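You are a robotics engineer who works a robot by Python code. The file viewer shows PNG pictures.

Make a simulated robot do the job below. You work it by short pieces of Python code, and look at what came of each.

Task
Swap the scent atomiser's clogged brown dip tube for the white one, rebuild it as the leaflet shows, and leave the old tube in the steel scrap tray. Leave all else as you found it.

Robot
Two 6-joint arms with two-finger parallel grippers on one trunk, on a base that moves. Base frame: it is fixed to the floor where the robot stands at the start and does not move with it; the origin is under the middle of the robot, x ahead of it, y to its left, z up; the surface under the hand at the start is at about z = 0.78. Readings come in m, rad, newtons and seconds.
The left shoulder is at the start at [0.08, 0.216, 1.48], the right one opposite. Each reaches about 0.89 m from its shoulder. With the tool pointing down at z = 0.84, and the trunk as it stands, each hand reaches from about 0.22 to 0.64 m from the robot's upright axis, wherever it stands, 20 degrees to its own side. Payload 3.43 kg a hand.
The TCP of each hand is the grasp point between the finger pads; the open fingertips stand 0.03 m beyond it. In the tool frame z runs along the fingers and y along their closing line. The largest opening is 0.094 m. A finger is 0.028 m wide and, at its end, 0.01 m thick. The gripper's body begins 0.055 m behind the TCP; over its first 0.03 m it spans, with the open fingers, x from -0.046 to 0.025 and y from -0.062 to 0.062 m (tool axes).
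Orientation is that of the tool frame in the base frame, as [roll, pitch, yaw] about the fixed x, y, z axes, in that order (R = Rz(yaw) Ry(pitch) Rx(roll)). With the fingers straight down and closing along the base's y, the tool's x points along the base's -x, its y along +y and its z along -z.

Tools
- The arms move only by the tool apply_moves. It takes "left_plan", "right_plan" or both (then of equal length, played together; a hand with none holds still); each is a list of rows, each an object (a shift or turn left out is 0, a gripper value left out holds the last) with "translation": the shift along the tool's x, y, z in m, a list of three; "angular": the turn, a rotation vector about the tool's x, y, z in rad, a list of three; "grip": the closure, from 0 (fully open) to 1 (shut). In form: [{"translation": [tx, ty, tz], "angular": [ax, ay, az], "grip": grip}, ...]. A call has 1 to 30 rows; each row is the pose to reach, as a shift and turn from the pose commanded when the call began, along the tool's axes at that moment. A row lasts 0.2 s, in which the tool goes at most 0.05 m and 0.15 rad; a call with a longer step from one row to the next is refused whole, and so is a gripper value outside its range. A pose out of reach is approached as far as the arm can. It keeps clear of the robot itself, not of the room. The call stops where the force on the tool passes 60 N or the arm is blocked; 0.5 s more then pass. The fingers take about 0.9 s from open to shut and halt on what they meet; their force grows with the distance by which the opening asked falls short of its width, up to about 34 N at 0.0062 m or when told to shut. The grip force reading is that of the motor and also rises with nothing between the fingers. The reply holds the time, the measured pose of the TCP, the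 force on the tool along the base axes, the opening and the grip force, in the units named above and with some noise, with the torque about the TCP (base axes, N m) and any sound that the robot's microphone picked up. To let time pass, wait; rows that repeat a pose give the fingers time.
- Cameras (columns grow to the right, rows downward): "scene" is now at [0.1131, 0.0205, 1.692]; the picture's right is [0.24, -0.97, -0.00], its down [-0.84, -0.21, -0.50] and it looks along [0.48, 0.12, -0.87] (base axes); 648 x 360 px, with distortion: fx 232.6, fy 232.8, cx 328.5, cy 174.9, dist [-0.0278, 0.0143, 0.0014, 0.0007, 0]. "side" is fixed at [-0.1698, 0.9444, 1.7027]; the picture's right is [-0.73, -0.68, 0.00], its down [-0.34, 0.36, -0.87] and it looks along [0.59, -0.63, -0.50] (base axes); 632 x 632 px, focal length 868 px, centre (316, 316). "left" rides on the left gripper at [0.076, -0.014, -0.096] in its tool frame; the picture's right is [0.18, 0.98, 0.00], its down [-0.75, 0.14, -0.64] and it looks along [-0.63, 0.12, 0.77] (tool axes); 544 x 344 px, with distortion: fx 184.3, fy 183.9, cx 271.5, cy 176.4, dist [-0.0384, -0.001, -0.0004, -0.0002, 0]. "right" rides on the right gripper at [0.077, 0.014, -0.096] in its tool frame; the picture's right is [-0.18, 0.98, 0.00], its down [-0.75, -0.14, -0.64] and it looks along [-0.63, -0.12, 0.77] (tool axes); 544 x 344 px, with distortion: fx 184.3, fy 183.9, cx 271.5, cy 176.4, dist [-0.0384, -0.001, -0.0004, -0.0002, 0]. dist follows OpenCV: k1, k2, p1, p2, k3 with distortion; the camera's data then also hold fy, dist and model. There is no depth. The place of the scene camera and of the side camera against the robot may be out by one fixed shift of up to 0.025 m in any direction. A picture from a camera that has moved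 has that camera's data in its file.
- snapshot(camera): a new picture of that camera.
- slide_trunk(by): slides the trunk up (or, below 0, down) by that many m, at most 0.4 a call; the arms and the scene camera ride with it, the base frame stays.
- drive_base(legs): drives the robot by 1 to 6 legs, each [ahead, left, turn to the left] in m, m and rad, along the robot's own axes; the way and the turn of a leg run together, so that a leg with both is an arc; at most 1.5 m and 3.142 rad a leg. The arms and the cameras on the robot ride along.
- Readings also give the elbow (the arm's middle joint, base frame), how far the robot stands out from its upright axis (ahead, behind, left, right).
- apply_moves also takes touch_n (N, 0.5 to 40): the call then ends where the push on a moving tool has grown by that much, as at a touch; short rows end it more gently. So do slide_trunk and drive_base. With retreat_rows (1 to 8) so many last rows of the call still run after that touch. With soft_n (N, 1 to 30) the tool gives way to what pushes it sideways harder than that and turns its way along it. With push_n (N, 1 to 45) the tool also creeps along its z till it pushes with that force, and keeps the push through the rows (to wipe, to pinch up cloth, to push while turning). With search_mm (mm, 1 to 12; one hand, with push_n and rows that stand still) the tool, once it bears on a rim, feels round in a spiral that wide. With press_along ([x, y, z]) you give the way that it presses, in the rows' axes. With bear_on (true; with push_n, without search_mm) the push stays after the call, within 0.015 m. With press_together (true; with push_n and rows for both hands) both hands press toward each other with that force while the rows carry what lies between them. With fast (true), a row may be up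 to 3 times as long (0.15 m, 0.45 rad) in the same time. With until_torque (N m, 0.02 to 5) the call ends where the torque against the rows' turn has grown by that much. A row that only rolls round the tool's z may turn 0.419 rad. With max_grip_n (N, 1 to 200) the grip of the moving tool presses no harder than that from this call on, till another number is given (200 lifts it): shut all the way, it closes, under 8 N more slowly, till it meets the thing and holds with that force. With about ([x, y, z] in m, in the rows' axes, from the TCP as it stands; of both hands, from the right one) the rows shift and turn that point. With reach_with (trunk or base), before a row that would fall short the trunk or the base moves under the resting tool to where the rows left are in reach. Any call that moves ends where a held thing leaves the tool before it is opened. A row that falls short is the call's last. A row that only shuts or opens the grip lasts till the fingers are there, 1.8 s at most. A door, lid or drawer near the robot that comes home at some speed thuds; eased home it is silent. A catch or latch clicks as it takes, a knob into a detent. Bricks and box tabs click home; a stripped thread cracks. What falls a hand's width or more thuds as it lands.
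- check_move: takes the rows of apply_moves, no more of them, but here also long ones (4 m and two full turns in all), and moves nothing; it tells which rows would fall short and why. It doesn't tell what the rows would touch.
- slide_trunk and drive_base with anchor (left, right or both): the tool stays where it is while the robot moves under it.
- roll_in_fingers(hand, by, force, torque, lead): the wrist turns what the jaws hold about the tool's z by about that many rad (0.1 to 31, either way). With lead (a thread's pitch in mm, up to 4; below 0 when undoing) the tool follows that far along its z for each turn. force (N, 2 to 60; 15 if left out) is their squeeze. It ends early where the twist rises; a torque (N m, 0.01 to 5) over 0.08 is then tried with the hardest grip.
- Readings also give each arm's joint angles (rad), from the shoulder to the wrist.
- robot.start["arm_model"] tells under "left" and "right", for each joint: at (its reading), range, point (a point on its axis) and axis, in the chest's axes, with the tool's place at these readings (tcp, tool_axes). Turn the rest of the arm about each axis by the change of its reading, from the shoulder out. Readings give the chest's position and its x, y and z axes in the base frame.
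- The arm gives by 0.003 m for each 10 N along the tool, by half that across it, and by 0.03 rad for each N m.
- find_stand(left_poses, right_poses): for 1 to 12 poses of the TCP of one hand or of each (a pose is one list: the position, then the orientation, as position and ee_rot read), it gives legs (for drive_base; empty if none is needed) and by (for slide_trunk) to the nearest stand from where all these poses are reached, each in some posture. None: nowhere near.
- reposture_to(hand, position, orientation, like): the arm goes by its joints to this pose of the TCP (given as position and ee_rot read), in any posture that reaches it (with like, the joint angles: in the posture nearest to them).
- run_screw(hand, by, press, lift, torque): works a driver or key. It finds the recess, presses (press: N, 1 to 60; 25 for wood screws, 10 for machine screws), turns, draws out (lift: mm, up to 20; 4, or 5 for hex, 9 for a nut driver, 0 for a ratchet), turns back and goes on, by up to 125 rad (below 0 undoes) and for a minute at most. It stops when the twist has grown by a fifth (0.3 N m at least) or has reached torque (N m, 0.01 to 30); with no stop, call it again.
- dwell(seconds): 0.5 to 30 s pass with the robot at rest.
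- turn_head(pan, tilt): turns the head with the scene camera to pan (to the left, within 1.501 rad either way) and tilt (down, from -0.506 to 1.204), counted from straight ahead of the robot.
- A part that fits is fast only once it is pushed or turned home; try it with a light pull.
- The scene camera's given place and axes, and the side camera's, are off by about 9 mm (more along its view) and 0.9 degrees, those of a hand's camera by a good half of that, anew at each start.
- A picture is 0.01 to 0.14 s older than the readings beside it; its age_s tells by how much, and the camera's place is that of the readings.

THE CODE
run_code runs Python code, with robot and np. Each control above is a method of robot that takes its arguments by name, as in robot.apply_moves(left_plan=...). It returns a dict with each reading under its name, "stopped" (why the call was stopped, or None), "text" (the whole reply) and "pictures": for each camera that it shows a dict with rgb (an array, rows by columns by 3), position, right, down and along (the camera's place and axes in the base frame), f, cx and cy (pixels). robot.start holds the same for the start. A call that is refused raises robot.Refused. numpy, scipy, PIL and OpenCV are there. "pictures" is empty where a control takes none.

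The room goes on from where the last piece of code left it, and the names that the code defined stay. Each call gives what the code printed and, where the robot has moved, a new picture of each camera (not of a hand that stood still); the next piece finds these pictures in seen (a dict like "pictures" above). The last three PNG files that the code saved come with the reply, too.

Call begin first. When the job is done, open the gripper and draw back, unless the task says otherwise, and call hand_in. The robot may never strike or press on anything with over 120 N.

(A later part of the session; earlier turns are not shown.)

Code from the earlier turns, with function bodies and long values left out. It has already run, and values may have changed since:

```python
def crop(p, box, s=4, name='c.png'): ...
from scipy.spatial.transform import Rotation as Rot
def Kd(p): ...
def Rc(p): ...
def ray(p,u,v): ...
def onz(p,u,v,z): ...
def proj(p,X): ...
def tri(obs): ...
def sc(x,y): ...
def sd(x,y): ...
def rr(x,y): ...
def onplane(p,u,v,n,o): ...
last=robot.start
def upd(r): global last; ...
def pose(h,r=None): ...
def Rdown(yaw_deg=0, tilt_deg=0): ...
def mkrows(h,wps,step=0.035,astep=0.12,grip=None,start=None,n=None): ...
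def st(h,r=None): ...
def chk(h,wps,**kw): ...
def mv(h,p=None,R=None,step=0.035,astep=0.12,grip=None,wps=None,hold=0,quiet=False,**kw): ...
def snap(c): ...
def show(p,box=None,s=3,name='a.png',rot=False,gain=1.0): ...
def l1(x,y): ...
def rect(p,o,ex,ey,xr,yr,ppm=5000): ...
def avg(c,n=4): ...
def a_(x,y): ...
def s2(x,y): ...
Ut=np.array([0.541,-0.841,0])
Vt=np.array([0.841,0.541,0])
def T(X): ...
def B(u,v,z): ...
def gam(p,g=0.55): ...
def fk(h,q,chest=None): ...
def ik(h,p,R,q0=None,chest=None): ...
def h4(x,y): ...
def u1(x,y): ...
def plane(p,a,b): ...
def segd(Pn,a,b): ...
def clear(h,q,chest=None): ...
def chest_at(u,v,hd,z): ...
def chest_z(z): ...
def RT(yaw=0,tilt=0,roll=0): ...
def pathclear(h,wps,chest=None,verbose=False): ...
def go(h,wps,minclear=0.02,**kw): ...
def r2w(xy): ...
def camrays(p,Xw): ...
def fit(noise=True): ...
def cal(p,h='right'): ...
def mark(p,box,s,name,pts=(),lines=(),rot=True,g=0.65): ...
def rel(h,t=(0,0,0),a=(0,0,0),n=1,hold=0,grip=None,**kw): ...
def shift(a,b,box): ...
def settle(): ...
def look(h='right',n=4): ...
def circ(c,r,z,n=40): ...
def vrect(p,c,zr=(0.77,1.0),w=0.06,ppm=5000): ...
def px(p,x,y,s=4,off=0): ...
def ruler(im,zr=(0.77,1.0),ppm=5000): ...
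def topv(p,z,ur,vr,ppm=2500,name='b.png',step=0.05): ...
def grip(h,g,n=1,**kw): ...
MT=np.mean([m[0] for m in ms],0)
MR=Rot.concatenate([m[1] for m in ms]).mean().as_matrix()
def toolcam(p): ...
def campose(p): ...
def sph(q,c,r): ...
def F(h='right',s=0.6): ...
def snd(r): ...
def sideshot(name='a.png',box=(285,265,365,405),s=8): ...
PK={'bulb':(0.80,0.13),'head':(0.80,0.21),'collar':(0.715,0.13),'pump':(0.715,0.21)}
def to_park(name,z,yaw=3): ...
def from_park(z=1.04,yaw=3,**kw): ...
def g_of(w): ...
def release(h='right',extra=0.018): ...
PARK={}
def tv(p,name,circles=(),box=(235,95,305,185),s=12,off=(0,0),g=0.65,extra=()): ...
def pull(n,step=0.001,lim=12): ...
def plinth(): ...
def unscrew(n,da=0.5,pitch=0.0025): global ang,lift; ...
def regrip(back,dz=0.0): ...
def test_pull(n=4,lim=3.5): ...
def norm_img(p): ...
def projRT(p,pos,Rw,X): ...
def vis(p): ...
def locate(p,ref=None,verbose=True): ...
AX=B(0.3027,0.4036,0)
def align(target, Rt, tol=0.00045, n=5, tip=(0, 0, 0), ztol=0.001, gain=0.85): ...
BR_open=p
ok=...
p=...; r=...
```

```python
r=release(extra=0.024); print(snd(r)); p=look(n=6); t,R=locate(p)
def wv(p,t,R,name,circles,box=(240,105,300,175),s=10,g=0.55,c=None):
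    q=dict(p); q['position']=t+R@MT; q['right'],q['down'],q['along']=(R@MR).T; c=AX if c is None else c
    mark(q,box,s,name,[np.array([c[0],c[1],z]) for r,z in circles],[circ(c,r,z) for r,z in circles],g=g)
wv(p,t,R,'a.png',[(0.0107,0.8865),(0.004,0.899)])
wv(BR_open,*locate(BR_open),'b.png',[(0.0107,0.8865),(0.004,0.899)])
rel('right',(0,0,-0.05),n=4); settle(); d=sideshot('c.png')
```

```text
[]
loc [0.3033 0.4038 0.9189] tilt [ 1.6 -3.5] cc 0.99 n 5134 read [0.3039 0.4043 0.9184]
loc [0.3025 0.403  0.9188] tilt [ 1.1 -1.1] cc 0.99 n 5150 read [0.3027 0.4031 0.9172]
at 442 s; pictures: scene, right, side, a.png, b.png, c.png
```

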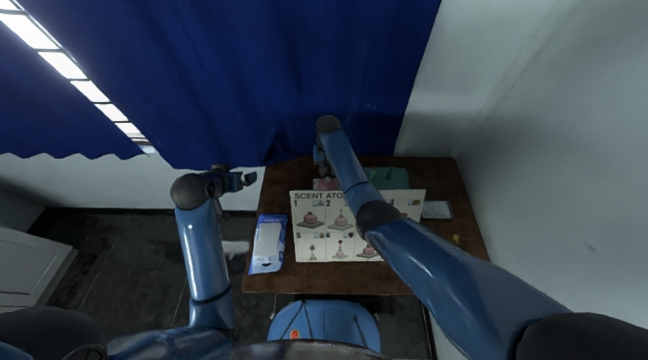

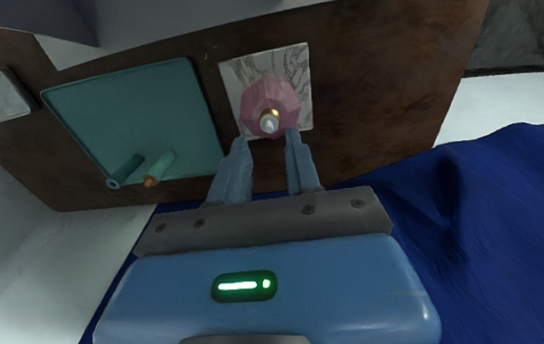

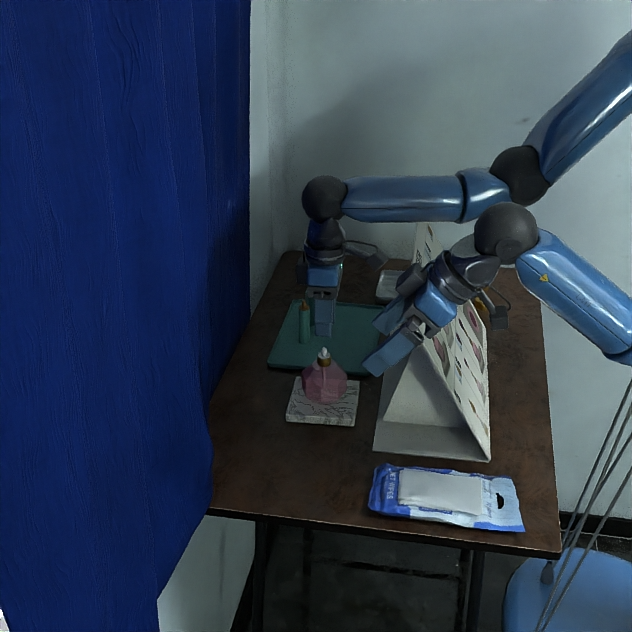

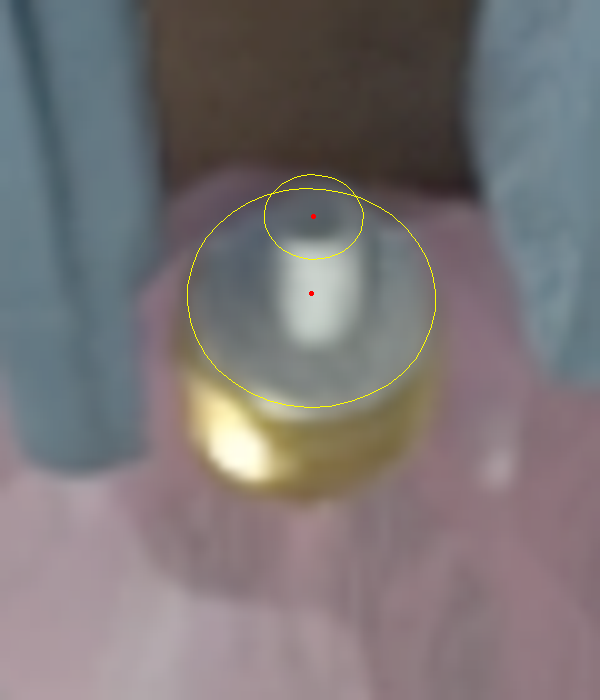

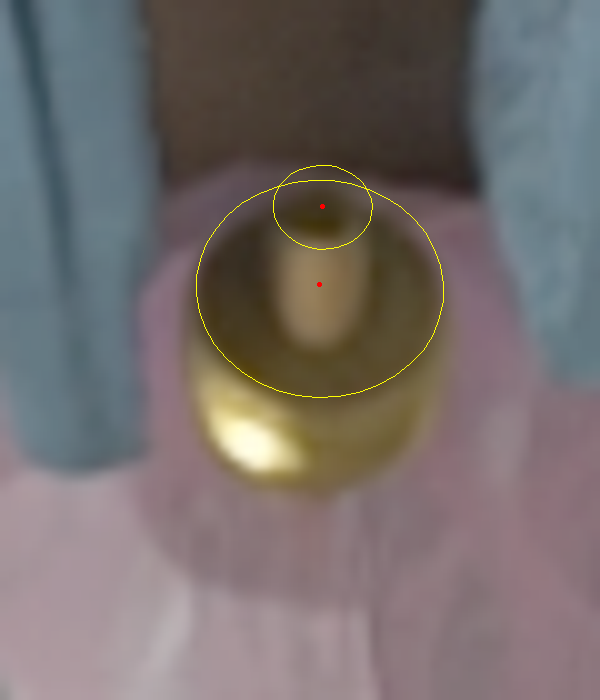

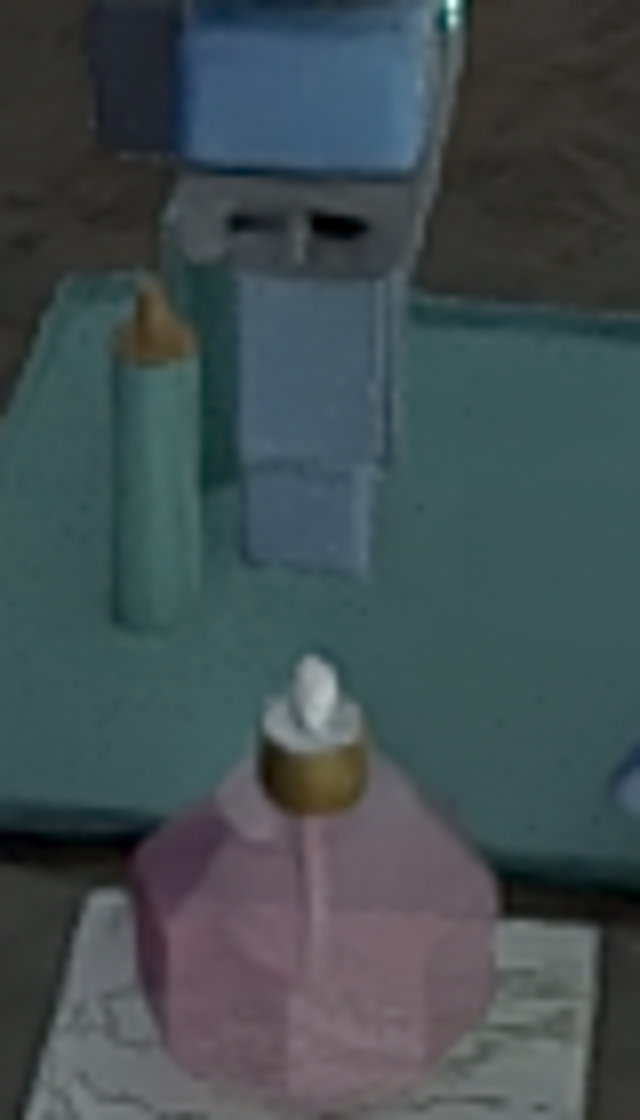

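```python
def park_target(name):
    (tc,Rc_),(tr,Rr_),p=PARK[name]; po=PARK[name+'_open']
    return np.mean([tc,tr,campose(po)[0],po['tcp']],0)
def align_park(name,box,zf,n=4,dz=0.0,tol=0.0004):
    ref=PARK[name+'_open']; zt=park_target(name)[2]+dz; q=toolcam(ref); c=np.array([0,0,zf])
    J=np.array([(proj(q,c+0.001*e)-proj(q,c))/0.001 for e in np.eye(3)]).T
    for i in range(n):
        p=look(n=3); s=shift(ref,p,box); z=(p['tcp'][2]+campose(p)[0][2])/2
        ez=z-zt; exy=np.linalg.solve(J[:,:2],s-J[:,2]*(ez+dz))
        a=Rot.from_matrix(Rot.from_matrix([p['R'],campose(p)[1]]).mean().as_matrix().T@RT(3)).as_rotvec()
        print('park err',(exy*1000).round(2),round(ez*1000,2),(a*1000).round(1))
        if (np.linalg.norm(exy)<tol and abs(ez)<0.0008 and np.linalg.norm(a[:2])<0.007) or i==n-1: break
        rel('right',np.r_[exy,ez]*0.85,a*(0.7 if np.linalg.norm(a)>0.005 else 0)); settle()
    return p
def fetch(name,w,dz=0.0):
    t=T(park_target(name)); PK[name]=(t[0],t[1])
    z=pose('right')[0][2]
    go('right',(AX+[0,0,1.03],RT(3)),quiet=True,grip=g_of(w))
    to_park(name,t[2]+0.05); go('right',(B(t[0],t[1],t[2]+dz+0.001),RT(3)),step=0.015,quiet=True); settle()
fetch('pump',0.033)
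p=align_park('pump',(253,128,283,175),0.02)
tv(p,'a.png',[(0.011,0.0365),(0.0075,0.0096)],s=9); tv(PARK['pump_open'],'b.png',[(0.011,0.0365),(0.0075,0.0096)],s=9)
```

```text
[0.7161 0.2076 0.8679] [-3.14, 0.002, -2.519] 0.0326
park err [1.34 1.43] 2.58 [-0.6  1.5 -0.8]
park err [ 0.44 -0.02] 0.45 [-0.8  1.7 -1.1]
park err [0.05 0.03] -1.38 [-0.7  2.  -1.3]
park err [-0.24 -0.08] 0.39 [-1.1  2.2 -0.7]
at 455 s; pictures: scene, right, side, a.png, b.png
```

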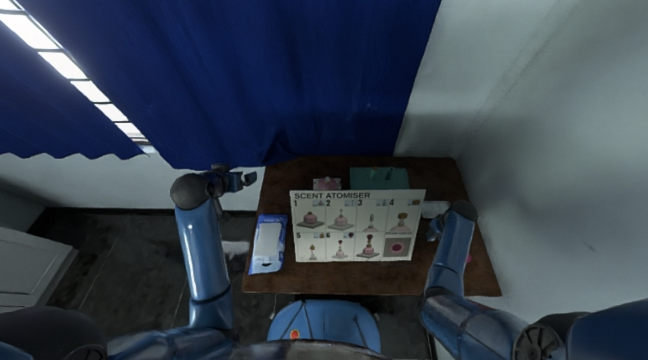

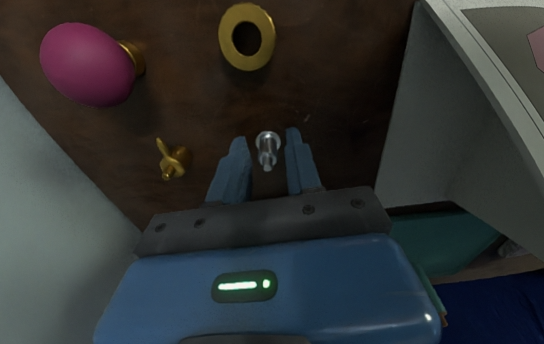

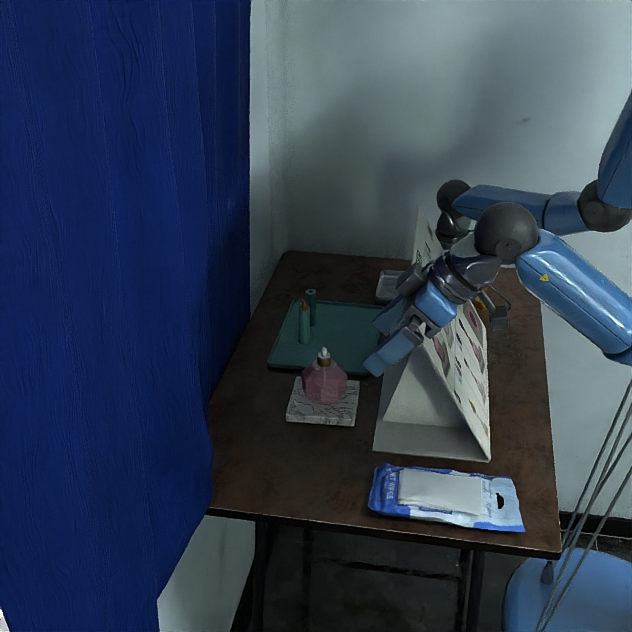

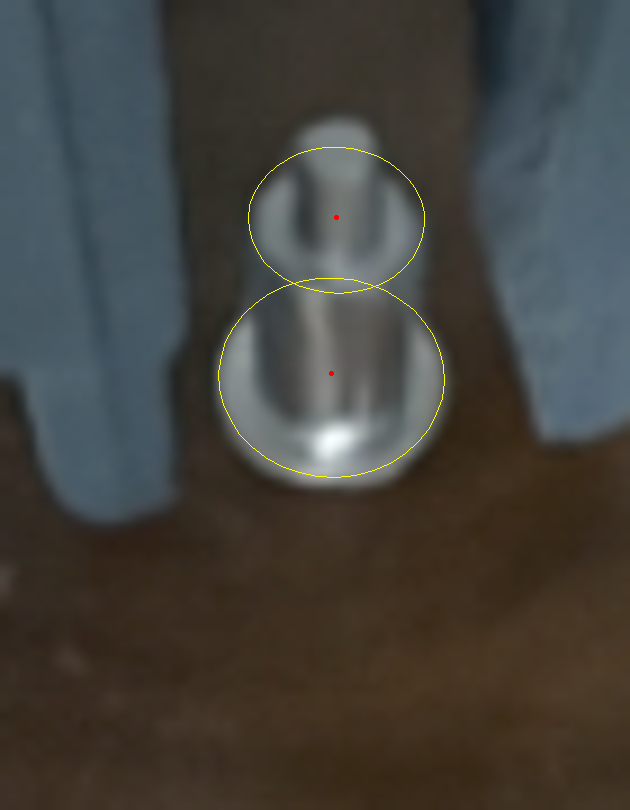

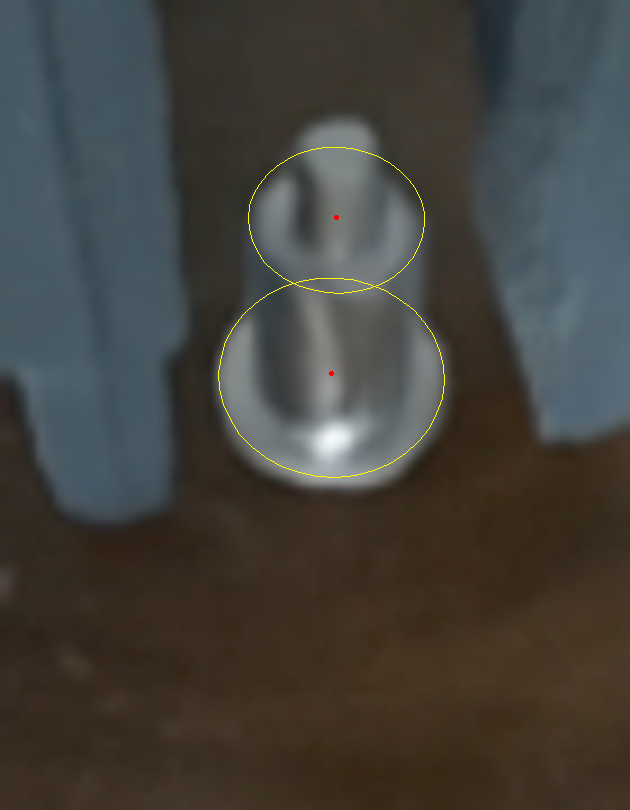

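```python
r=grip('right',1.0,max_grip_n=16); print(F(),last['right_opening'],last['right_grasp_force'],snd(r))
p=look(); print(shift(PARK['pump'][2],p,(262,128,272,172)))
rel('right',(0,0,-0.03),n=4); settle()
from_park(0.97)
go('right',[(AX+[0,0,0.943],RT(3))],step=0.015,quiet=True); settle()
p,t,R=align(AX+[0,0,0.943-0.038],RT(3),tip=(0,0,0.038),ztol=0.0015)
tv(p,'c.png',s=9); d=sideshot()
```

```text
[ 0.0655  0.0649 -0.09  ] 0.0152 13.0 []
[0.1136 0.4944]
[0.3014 0.4006 0.9668] [3.139, -0.001, -2.513] 0.0152
loc [0.3022 0.4047 0.9431] tilt [6.5 6.4] cc 0.97 n 5115 read [0.3019 0.4047 0.9426]
loc [0.3032 0.4041 0.9439] tilt [-1.2 -2.3] cc 0.97 n 5111 read [0.303  0.4039 0.9426]
loc [0.3023 0.4045 0.9432] tilt [-1.3 -2.9] cc 0.97 n 5118 read [0.3026 0.4039 0.9428]
loc [0.3033 0.4035 0.9429] tilt [-1.5 -2.6] cc 0.98 n 5121 read [0.3033 0.4034 0.9426]
loc [0.3032 0.4035 0.9431] tilt [-1.6  5.8] cc 0.97 n 5139 read [0.3028 0.4034 0.9428]
  err mm [-0.45 -0.12 -0.08]
at 471 s; pictures: scene, right, side, c.png, a.png
```

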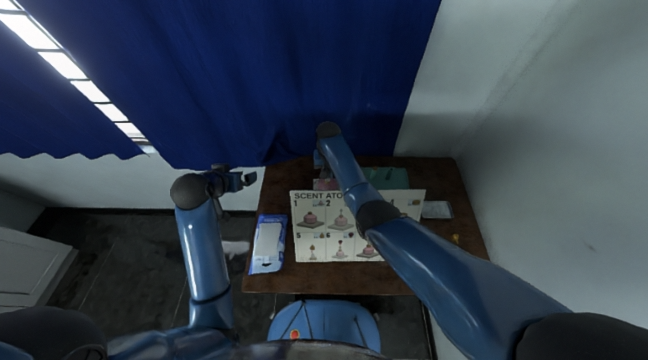

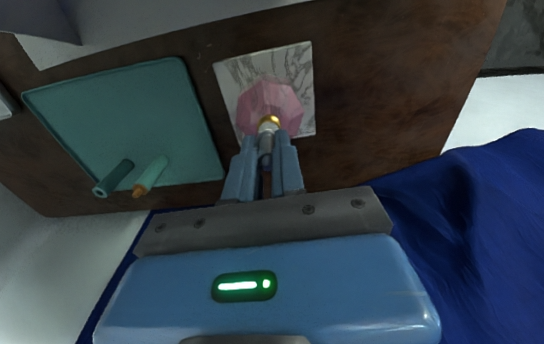

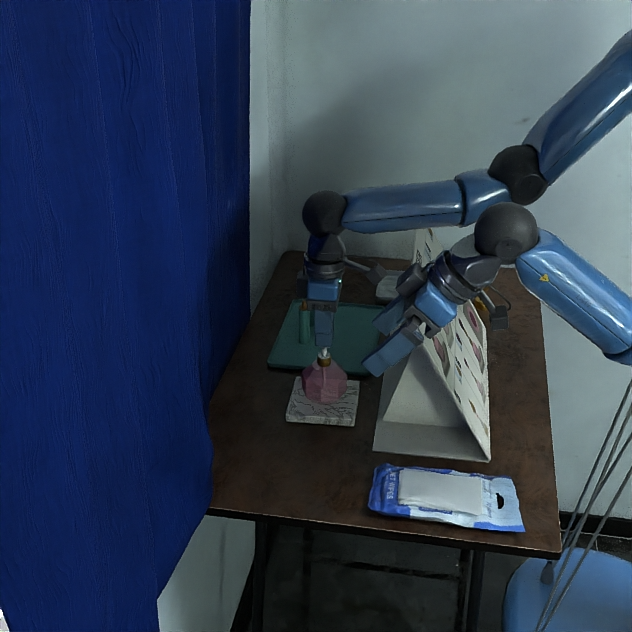

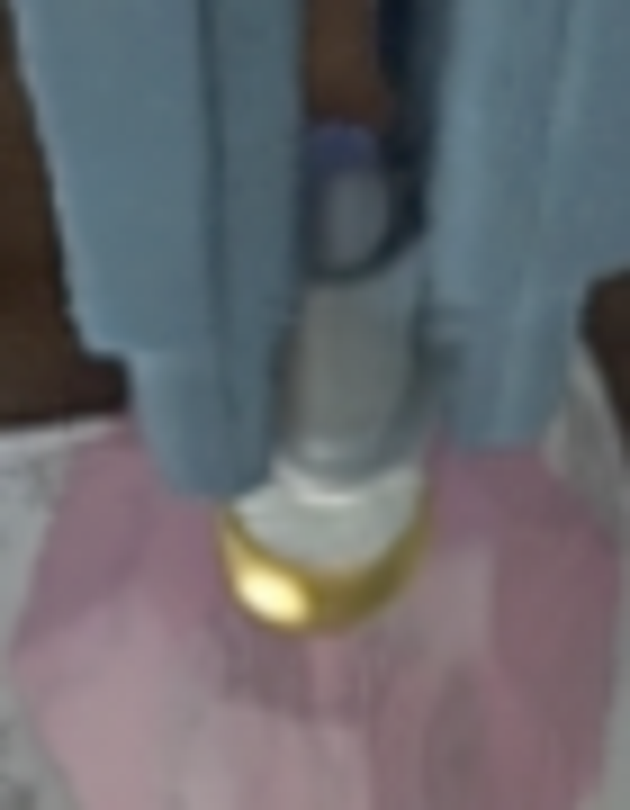

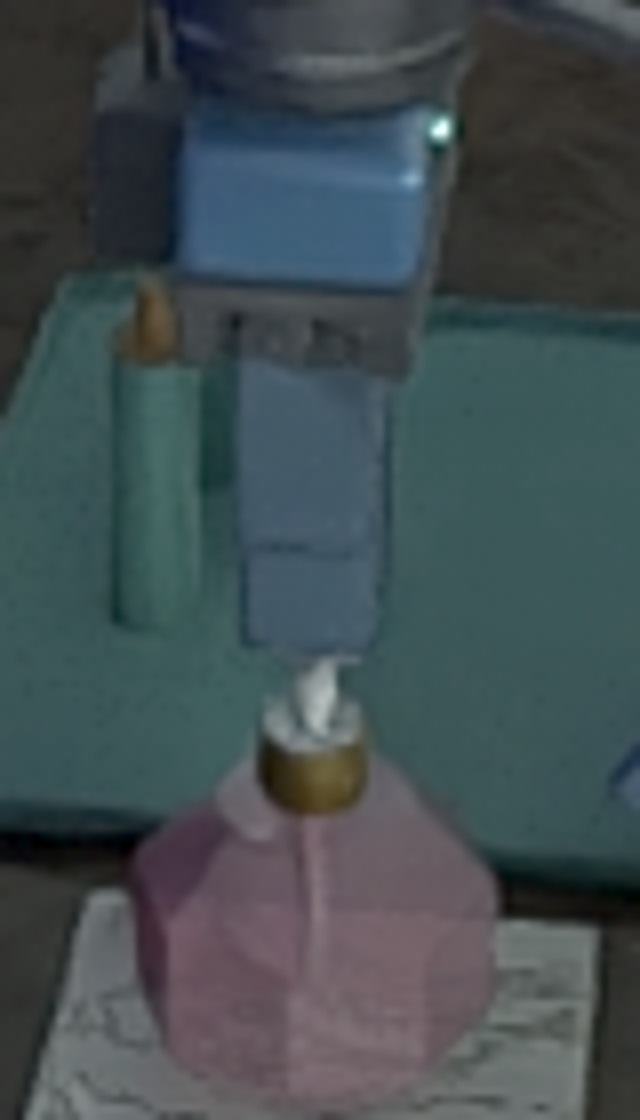

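```python
r=rel('right',(0,0,0.023),n=23,touch_n=3); print(snd(r),F().round(1),T(pose('right')[0]))
p=look(); t,R=locate(p); tv(p,'c.png',s=9); d=sideshot()
```

```text
["stopped in row 23 (right hand): the force on the tool changed by as much as was asked; the commanded pose now lies on the row's line, as far along as the tool got"] [-0.4  0.4  1.2] [0.303  0.4029 0.9236]
loc [0.3034 0.4032 0.9242] tilt [-3.   6.4] cc 0.98 n 5137 read [0.3032 0.4033 0.9239]
at 477 s; pictures: scene, right, side, c.png, a.png
```

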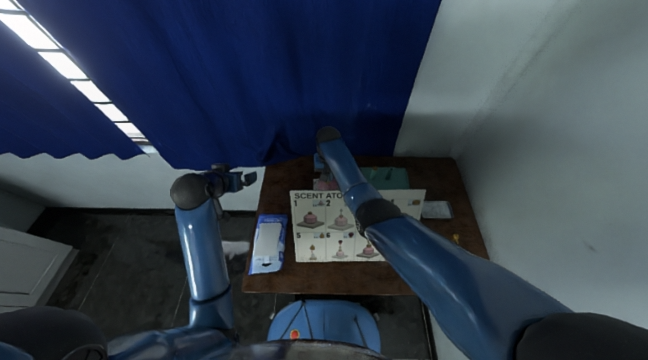

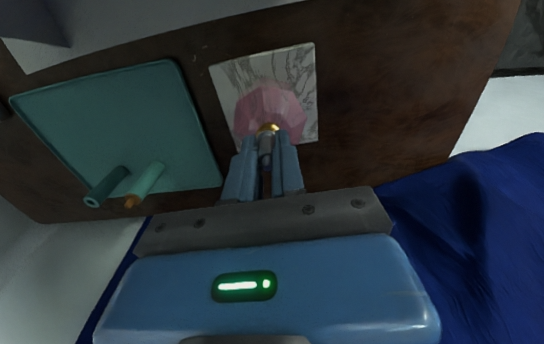

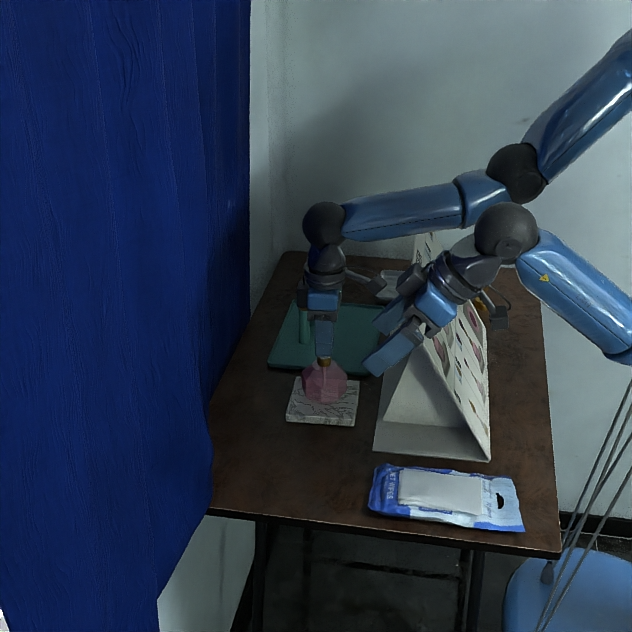

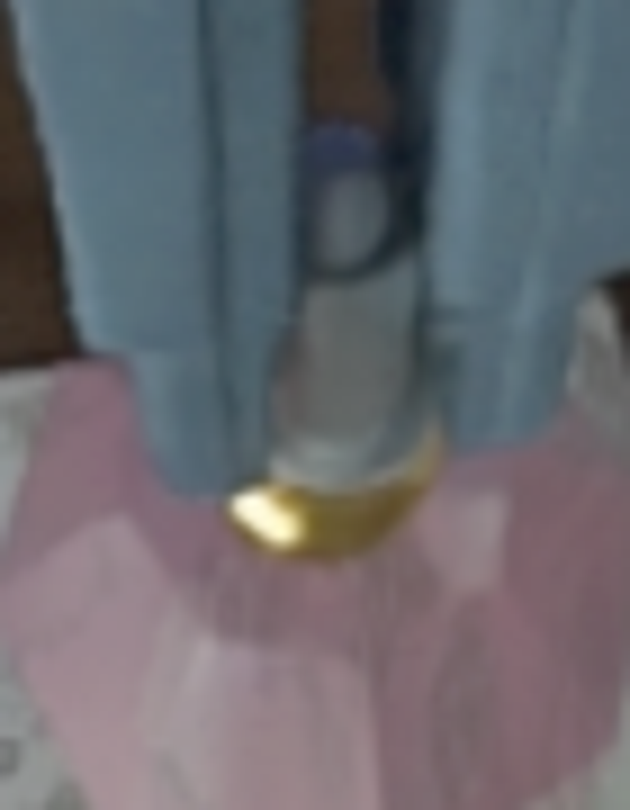

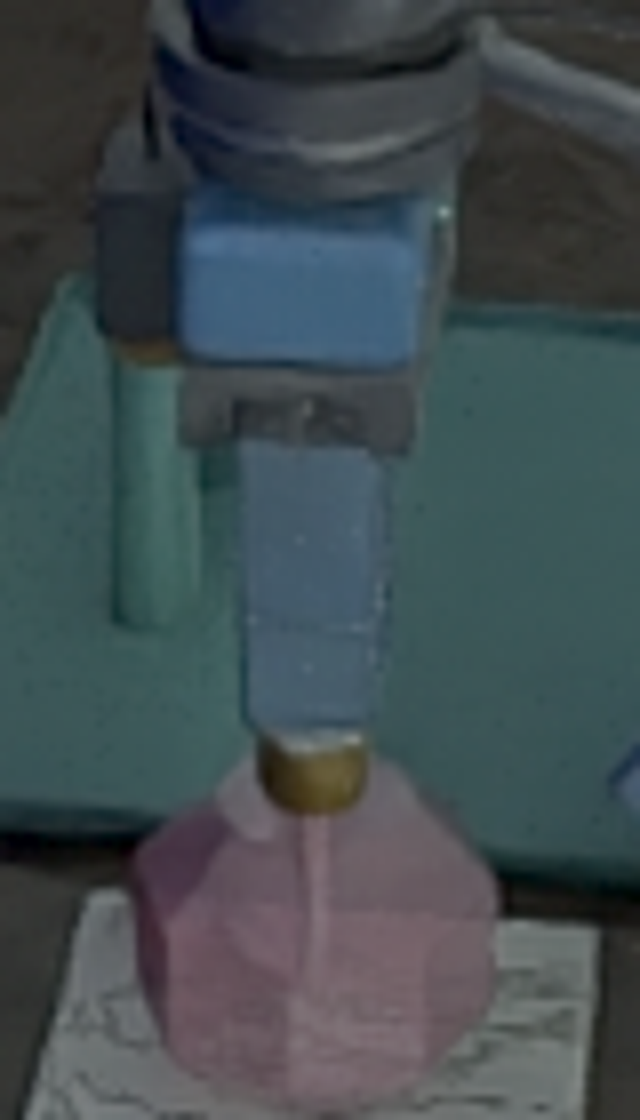

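```python
r=rel('right',(0,0,0.004),n=4,touch_n=6); print(snd(r),F().round(1),T(pose('right')[0])); locate(look())
rel('right',(0,0,-0.0005)); print(F().round(1))
r=release(extra=0.025); print(snd(r)); p=look(n=6); t,R=locate(p)
wv(p,t,R,'a.png',[(0.011,0.888),(0.0075,0.915)],box=(235,105,305,190),s=8)
rel('right',(0,0,-0.05),n=4); settle(); d=sideshot('b.png')
fetch('collar',0.047,dz=0.0015)
p=align_park('collar',(247,128,289,178),0.012,dz=0.0015)
tv(p,'c.png',[(0.0162,0.012),(0.0085,0.012)],s=9)
```

```text
["stopped in row 4 (right hand): the force on the tool changed by as much as was asked; the commanded pose now lies on the row's line, as far along as the tool got"] [-0.1  0.2  0.9] [0.3028 0.4032 0.9236]
loc [0.3032 0.4033 0.9242] tilt [-1.5  6.3] cc 0.99 n 5143 read [0.3031 0.4035 0.9239]
[0.4 0.3 1. ]
[]
loc [0.3027 0.4029 0.924 ] tilt [6. 4.] cc 0.98 n 5159 read [0.303  0.4028 0.9231]
[0.7164 0.1305 0.8574] [-3.141, 0.002, -2.516] 0.047
park err [0.25 1.75] 2.62 [-0.7  1.7  2.4]
park err [0.3 0.8] 0.35 [-0.4  2.3  2.1]
park err [-0.43 -0.22] -0.06 [0.  1.5 1.9]
park err [-0.48 -1.14] -0.03 [-0.6  2.4  1.2]
at 497 s; pictures: scene, right, side, a.png, b.png, c.png
```

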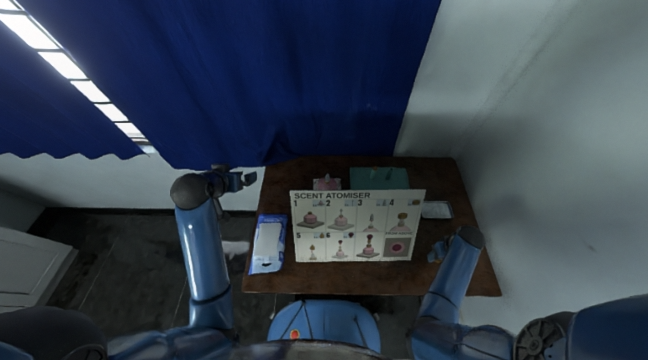

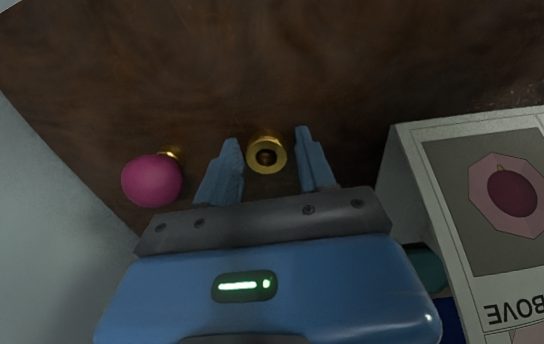

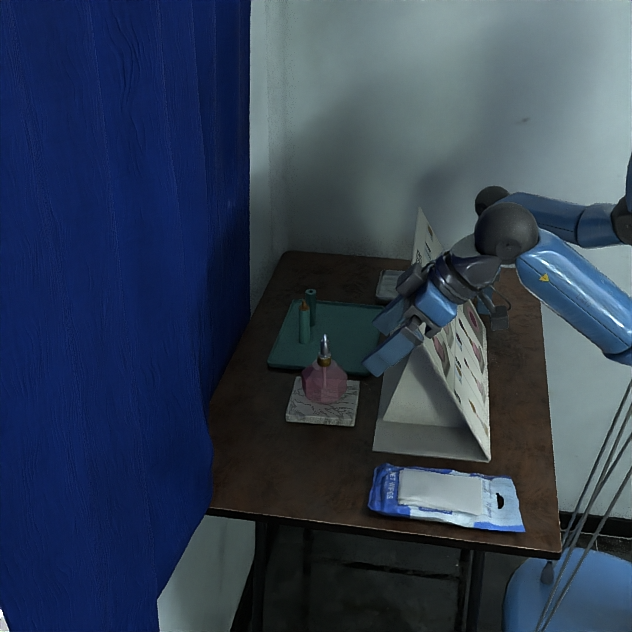

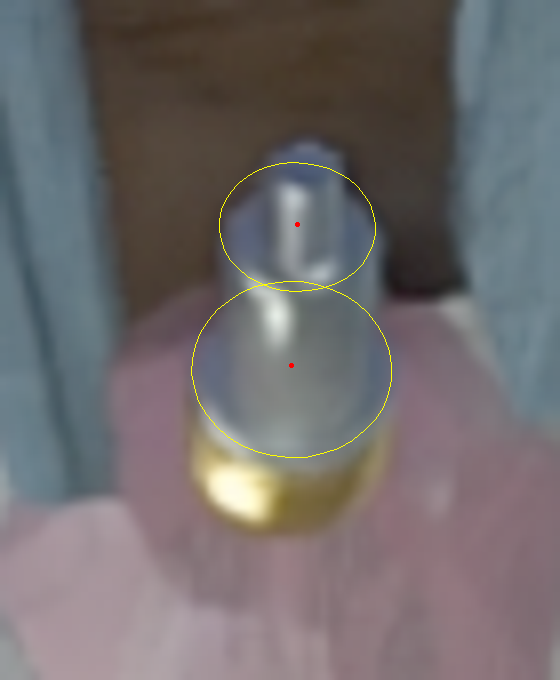

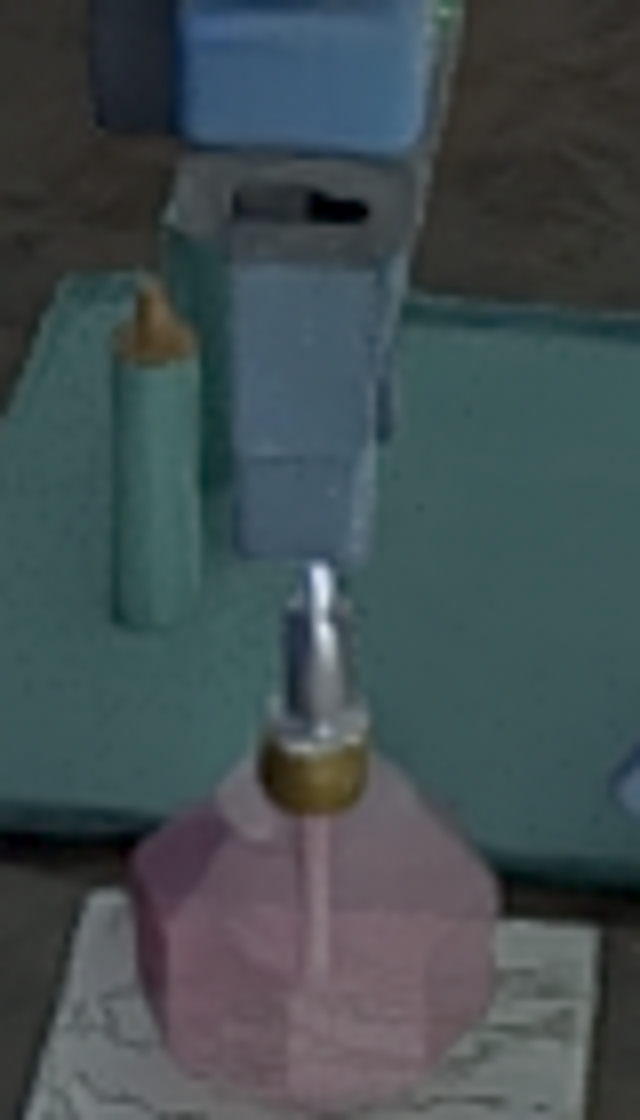

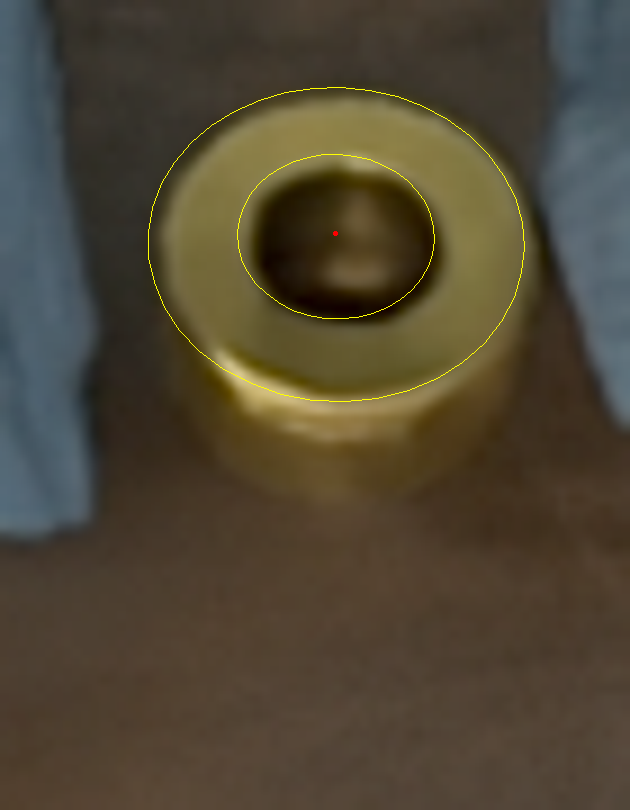

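```python
rel('right',(0,-0.0008,0)); settle(); print(T(pose('right')[0]),T(campose(look())[0]))
r=grip('right',1.0,max_grip_n=22); print(F(),last['right_opening'],last['right_grasp_force'],snd(r))
rel('right',(0,0,-0.03),n=4); settle()
p=look(); tv(p,'b.png',[(0.0162,0.012),(0.0085,0.012)],s=9)
from_park(0.98)
go('right',[(AX+[0,0,0.962],RT(3))],step=0.015,quiet=True); settle()
p,t,R=align(AX+[0,0,0.962-0.02],RT(3),tip=(0,0,0.02),ztol=0.0015)
tv(p,'c.png',s=9); d=sideshot()
```

```text
[0.7162 0.1314 0.8091] [0.7162 0.1312 0.8104]
[-0.2667  0.1954 -0.24  ] 0.031 20.8 []
[0.3061 0.4041 0.9817] [3.141, 0.002, -2.514] 0.031
loc [0.3011 0.4042 0.962 ] tilt [ 3.  -1.8] cc 0.96 n 5101 read [0.3017 0.4043 0.9623]
loc [0.3024 0.4033 0.9625] tilt [ 1.3 -1.2] cc 0.96 n 5112 read [0.3025 0.4041 0.9628]
  err mm [ 0.22  0.27 -0.55]
at 511 s; pictures: scene, right, side, b.png, c.png, a.png
```

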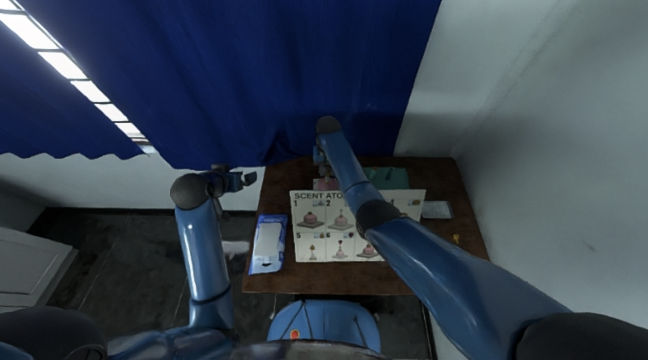

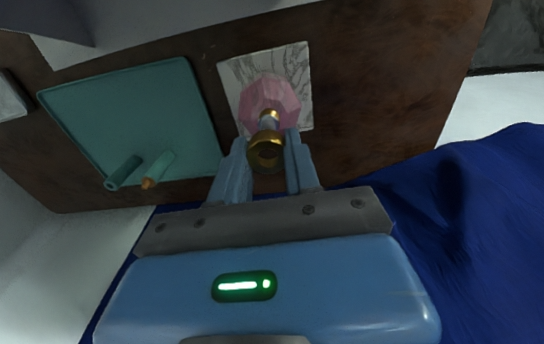

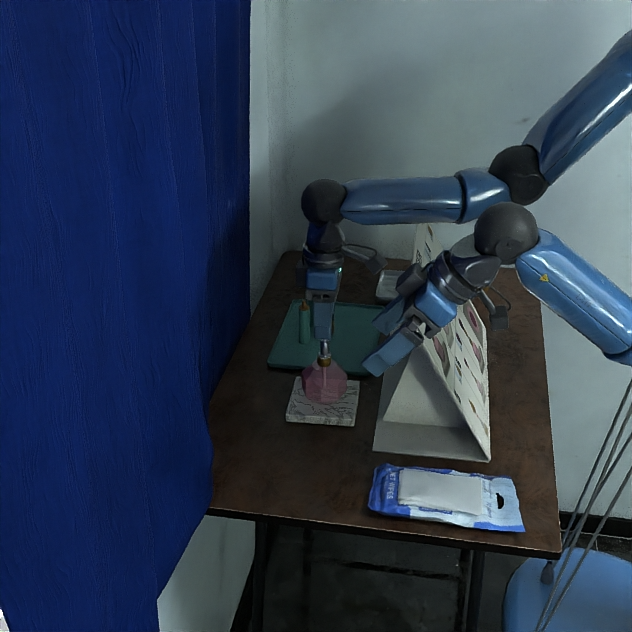

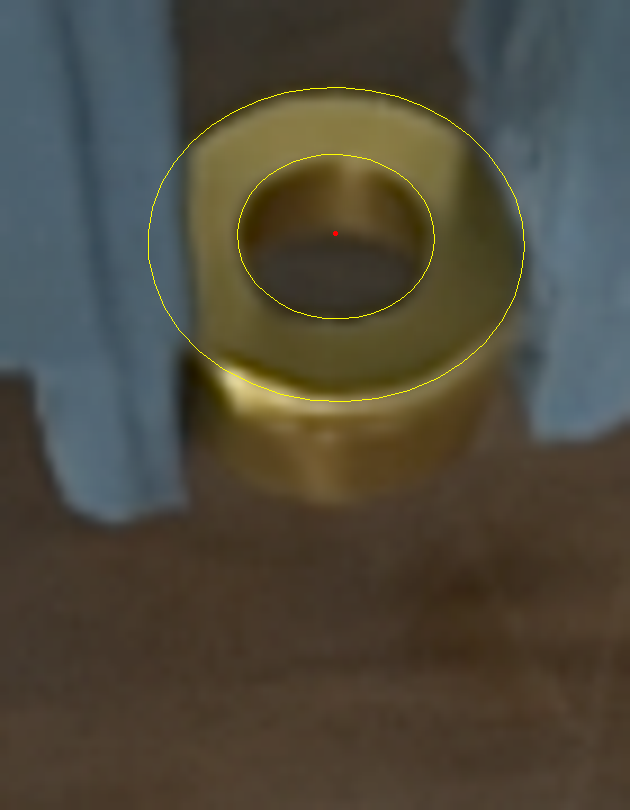

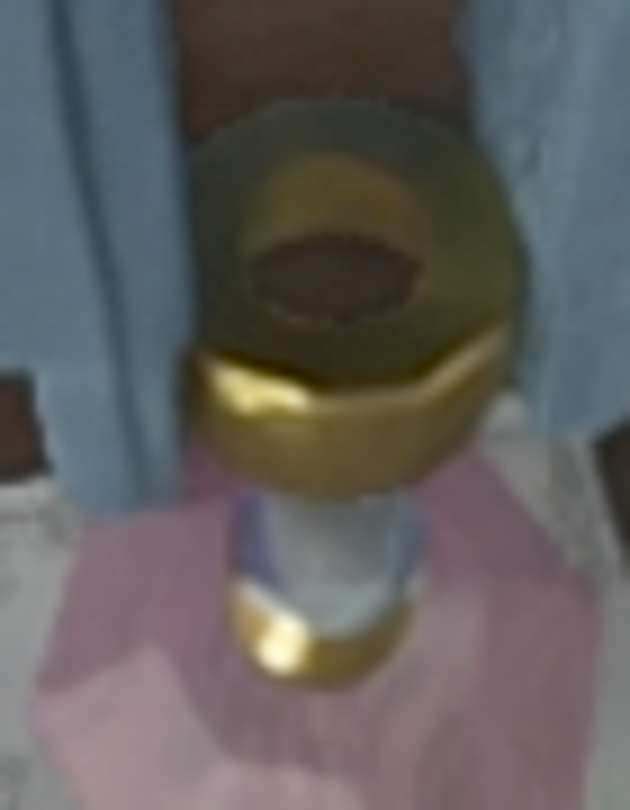

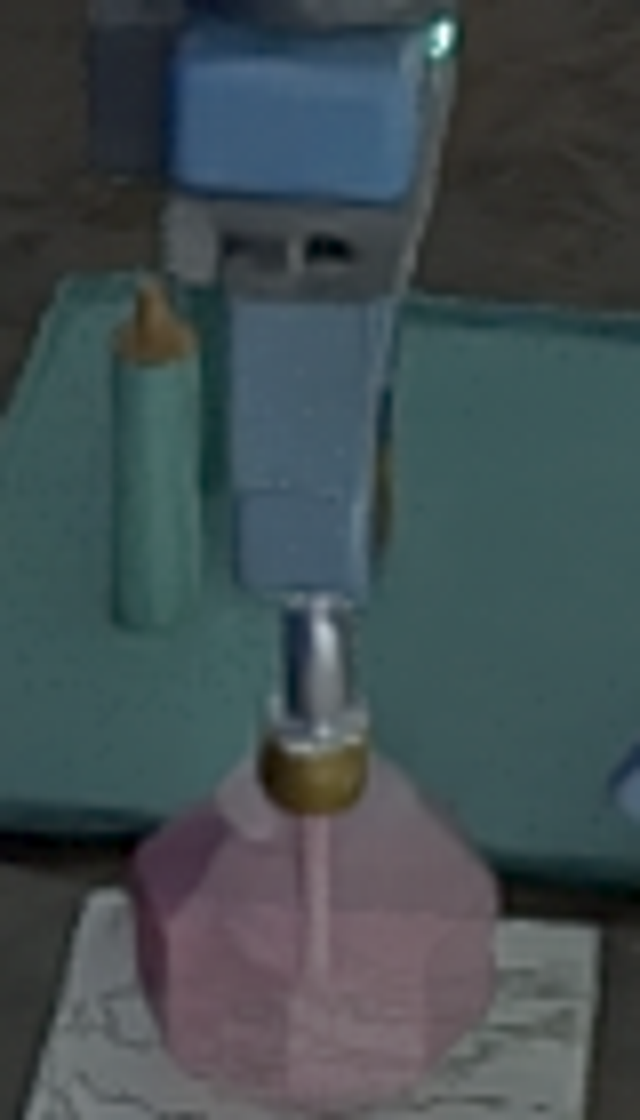

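```python
r=rel('right',(0,0,0.027),n=10,touch_n=2); print(snd(r),F().round(1),T(pose('right')[0]))
if not r['stopped']:
    p,t,R=align(AX+0.0002*Ut-0.0003*Vt+[0,0,0.935-0.015],RT(3),tip=(0,0,0.015),ztol=0.002,tol=0.0004,n=6)
    tv(p,'b.png',s=8)
    r=rel('right',(0,0,0.03),n=24,touch_n=2.5); print(snd(r),F().round(1),T(pose('right')[0]))
p=look(); t,R=locate(p); tv(p,'c.png',box=(230,105,310,200),s=8)
```

```text
[] [ 0.2  0.1 -0.3] [0.3023 0.4023 0.9345]
loc [0.3021 0.4019 0.935 ] tilt [ 3. -1.] cc 0.98 n 5121 read [0.302  0.4024 0.9341]
loc [0.3025 0.4022 0.9346] tilt [-6.7 -2.9] cc 0.98 n 5145 read [0.3028 0.4022 0.934 ]
loc [0.3025 0.4041 0.935 ] tilt [ 2.6 -1.9] cc 0.98 n 5115 read [0.3032 0.4049 0.9346]
loc [0.3026 0.4031 0.9352] tilt [ 2.8 -2.4] cc 0.98 n 5125 read [0.3028 0.403  0.9347]
  err mm [ 0.29  0.26 -0.22]
["stopped in row 19 (right hand): the force on the tool changed by as much as was asked; the commanded pose now lies on the row's line, as far along as the tool got"] [-0.1  0.3  0.7] [0.3022 0.4032 0.9134]
loc [0.3036 0.4033 0.9146] tilt [ 1.4 -1.2] cc 0.99 n 5159 read [0.3029 0.4032 0.9135]
at 522 s; pictures: scene, right, side, b.png, c.png
```

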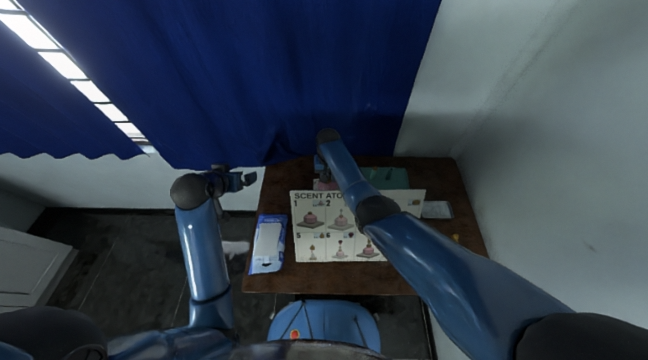

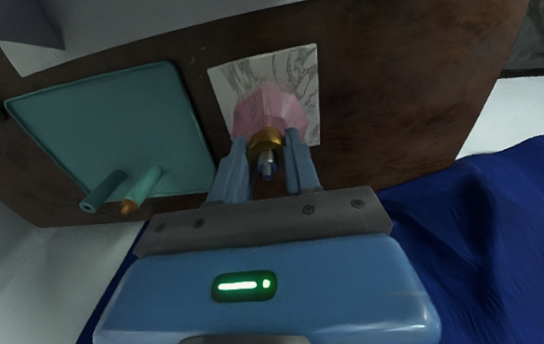

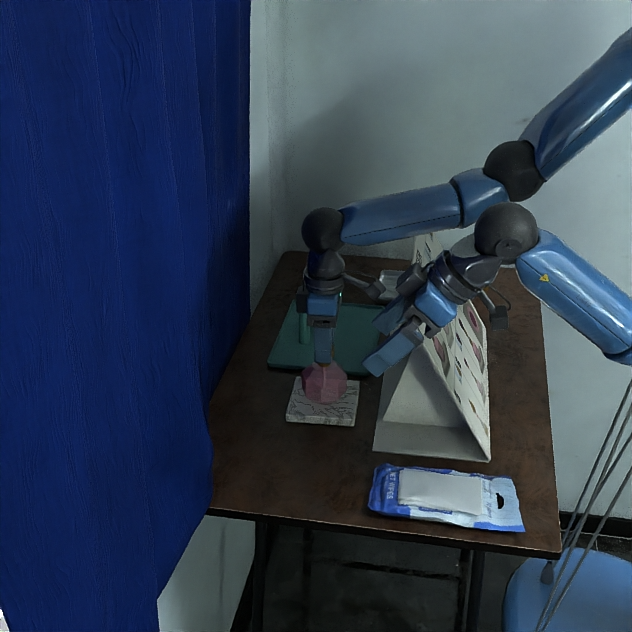

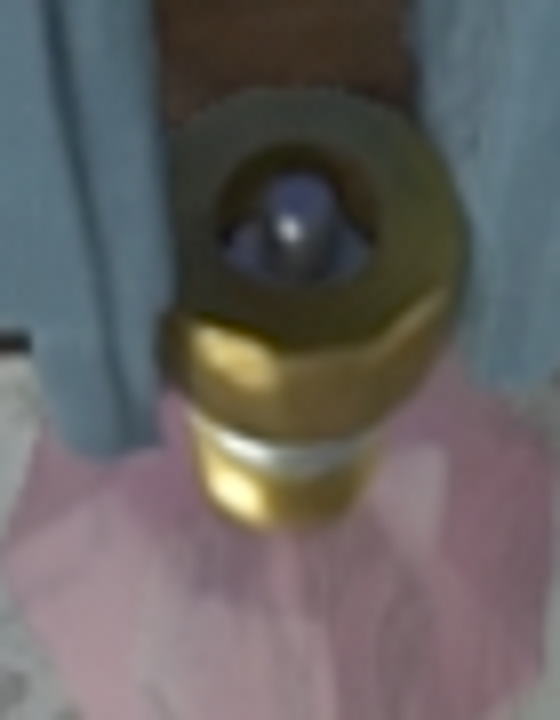

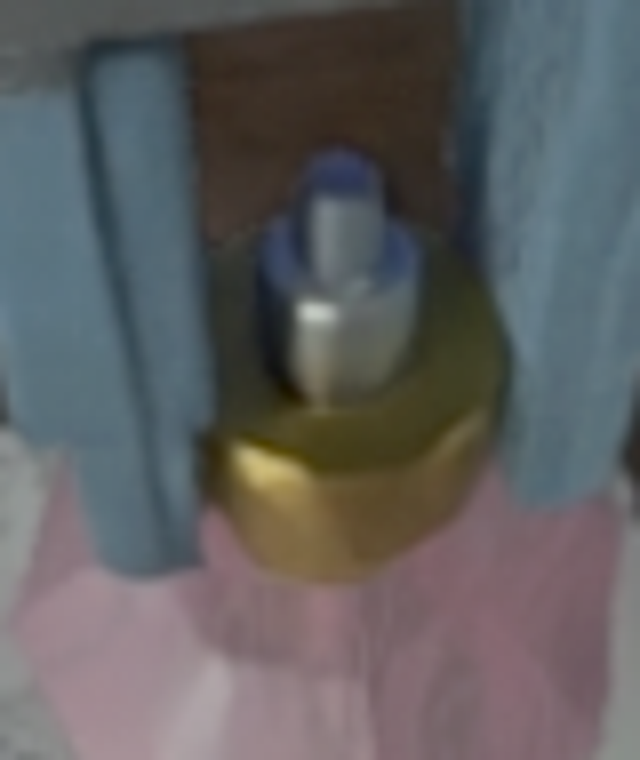

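```python
rel('right',(0,0.0007,-0.002)); settle()
p,t,R=align(AX+[0,0,0.9165-0.03],RT(3),tip=(0,0,0.03),ztol=0.0012,tol=0.0003,n=7,gain=0.7)
r=rel('right',(0,0,0.010),n=14,touch_n=3); print(snd(r),F().round(1),T(pose('right')[0]))
p=look(); t,R=locate(p); tv(p,'c.png',box=(230,105,310,200),s=8)
```

```text
loc [0.3036 0.4037 0.9164] tilt [ 1.6 -2.6] cc 0.99 n 5115 read [0.3025 0.4036 0.9163]
loc [0.3026 0.4038 0.9169] tilt [1.6 6. ] cc 0.99 n 5148 read [0.3023 0.404  0.9162]
loc [0.3028 0.4032 0.9167] tilt [-7.3 -3.2] cc 0.99 n 5144 read [0.3024 0.4038 0.9156]
loc [0.3025 0.4034 0.9163] tilt [ 2.1 -3.3] cc 0.99 n 5143 read [0.3026 0.4035 0.9152]
loc [0.3024 0.4037 0.9162] tilt [2.1 5.3] cc 0.99 n 5152 read [0.3026 0.4038 0.9157]
loc [0.3024 0.4036 0.9162] tilt [2.2 5.3] cc 0.99 n 5152 read [0.3026 0.4038 0.9156]
loc [0.3034 0.4038 0.9169] tilt [ 2.6 -2.7] cc 0.99 n 5160 read [0.3034 0.4035 0.9164]
  err mm [-0.76 -0.17 -0.39]
["stopped in row 11 (right hand): the force on the tool changed by as much as was asked; the commanded pose now lies on the row's line, as far along as the tool got"] [-0.5 -1.7  0.3] [0.3025 0.4036 0.91  ]
loc [0.3025 0.4037 0.9099] tilt [ 1.5 -3.7] cc 0.99 n 5136 read [0.3028 0.4038 0.9101]
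at 532 s; pictures: scene, right, side, c.png
```

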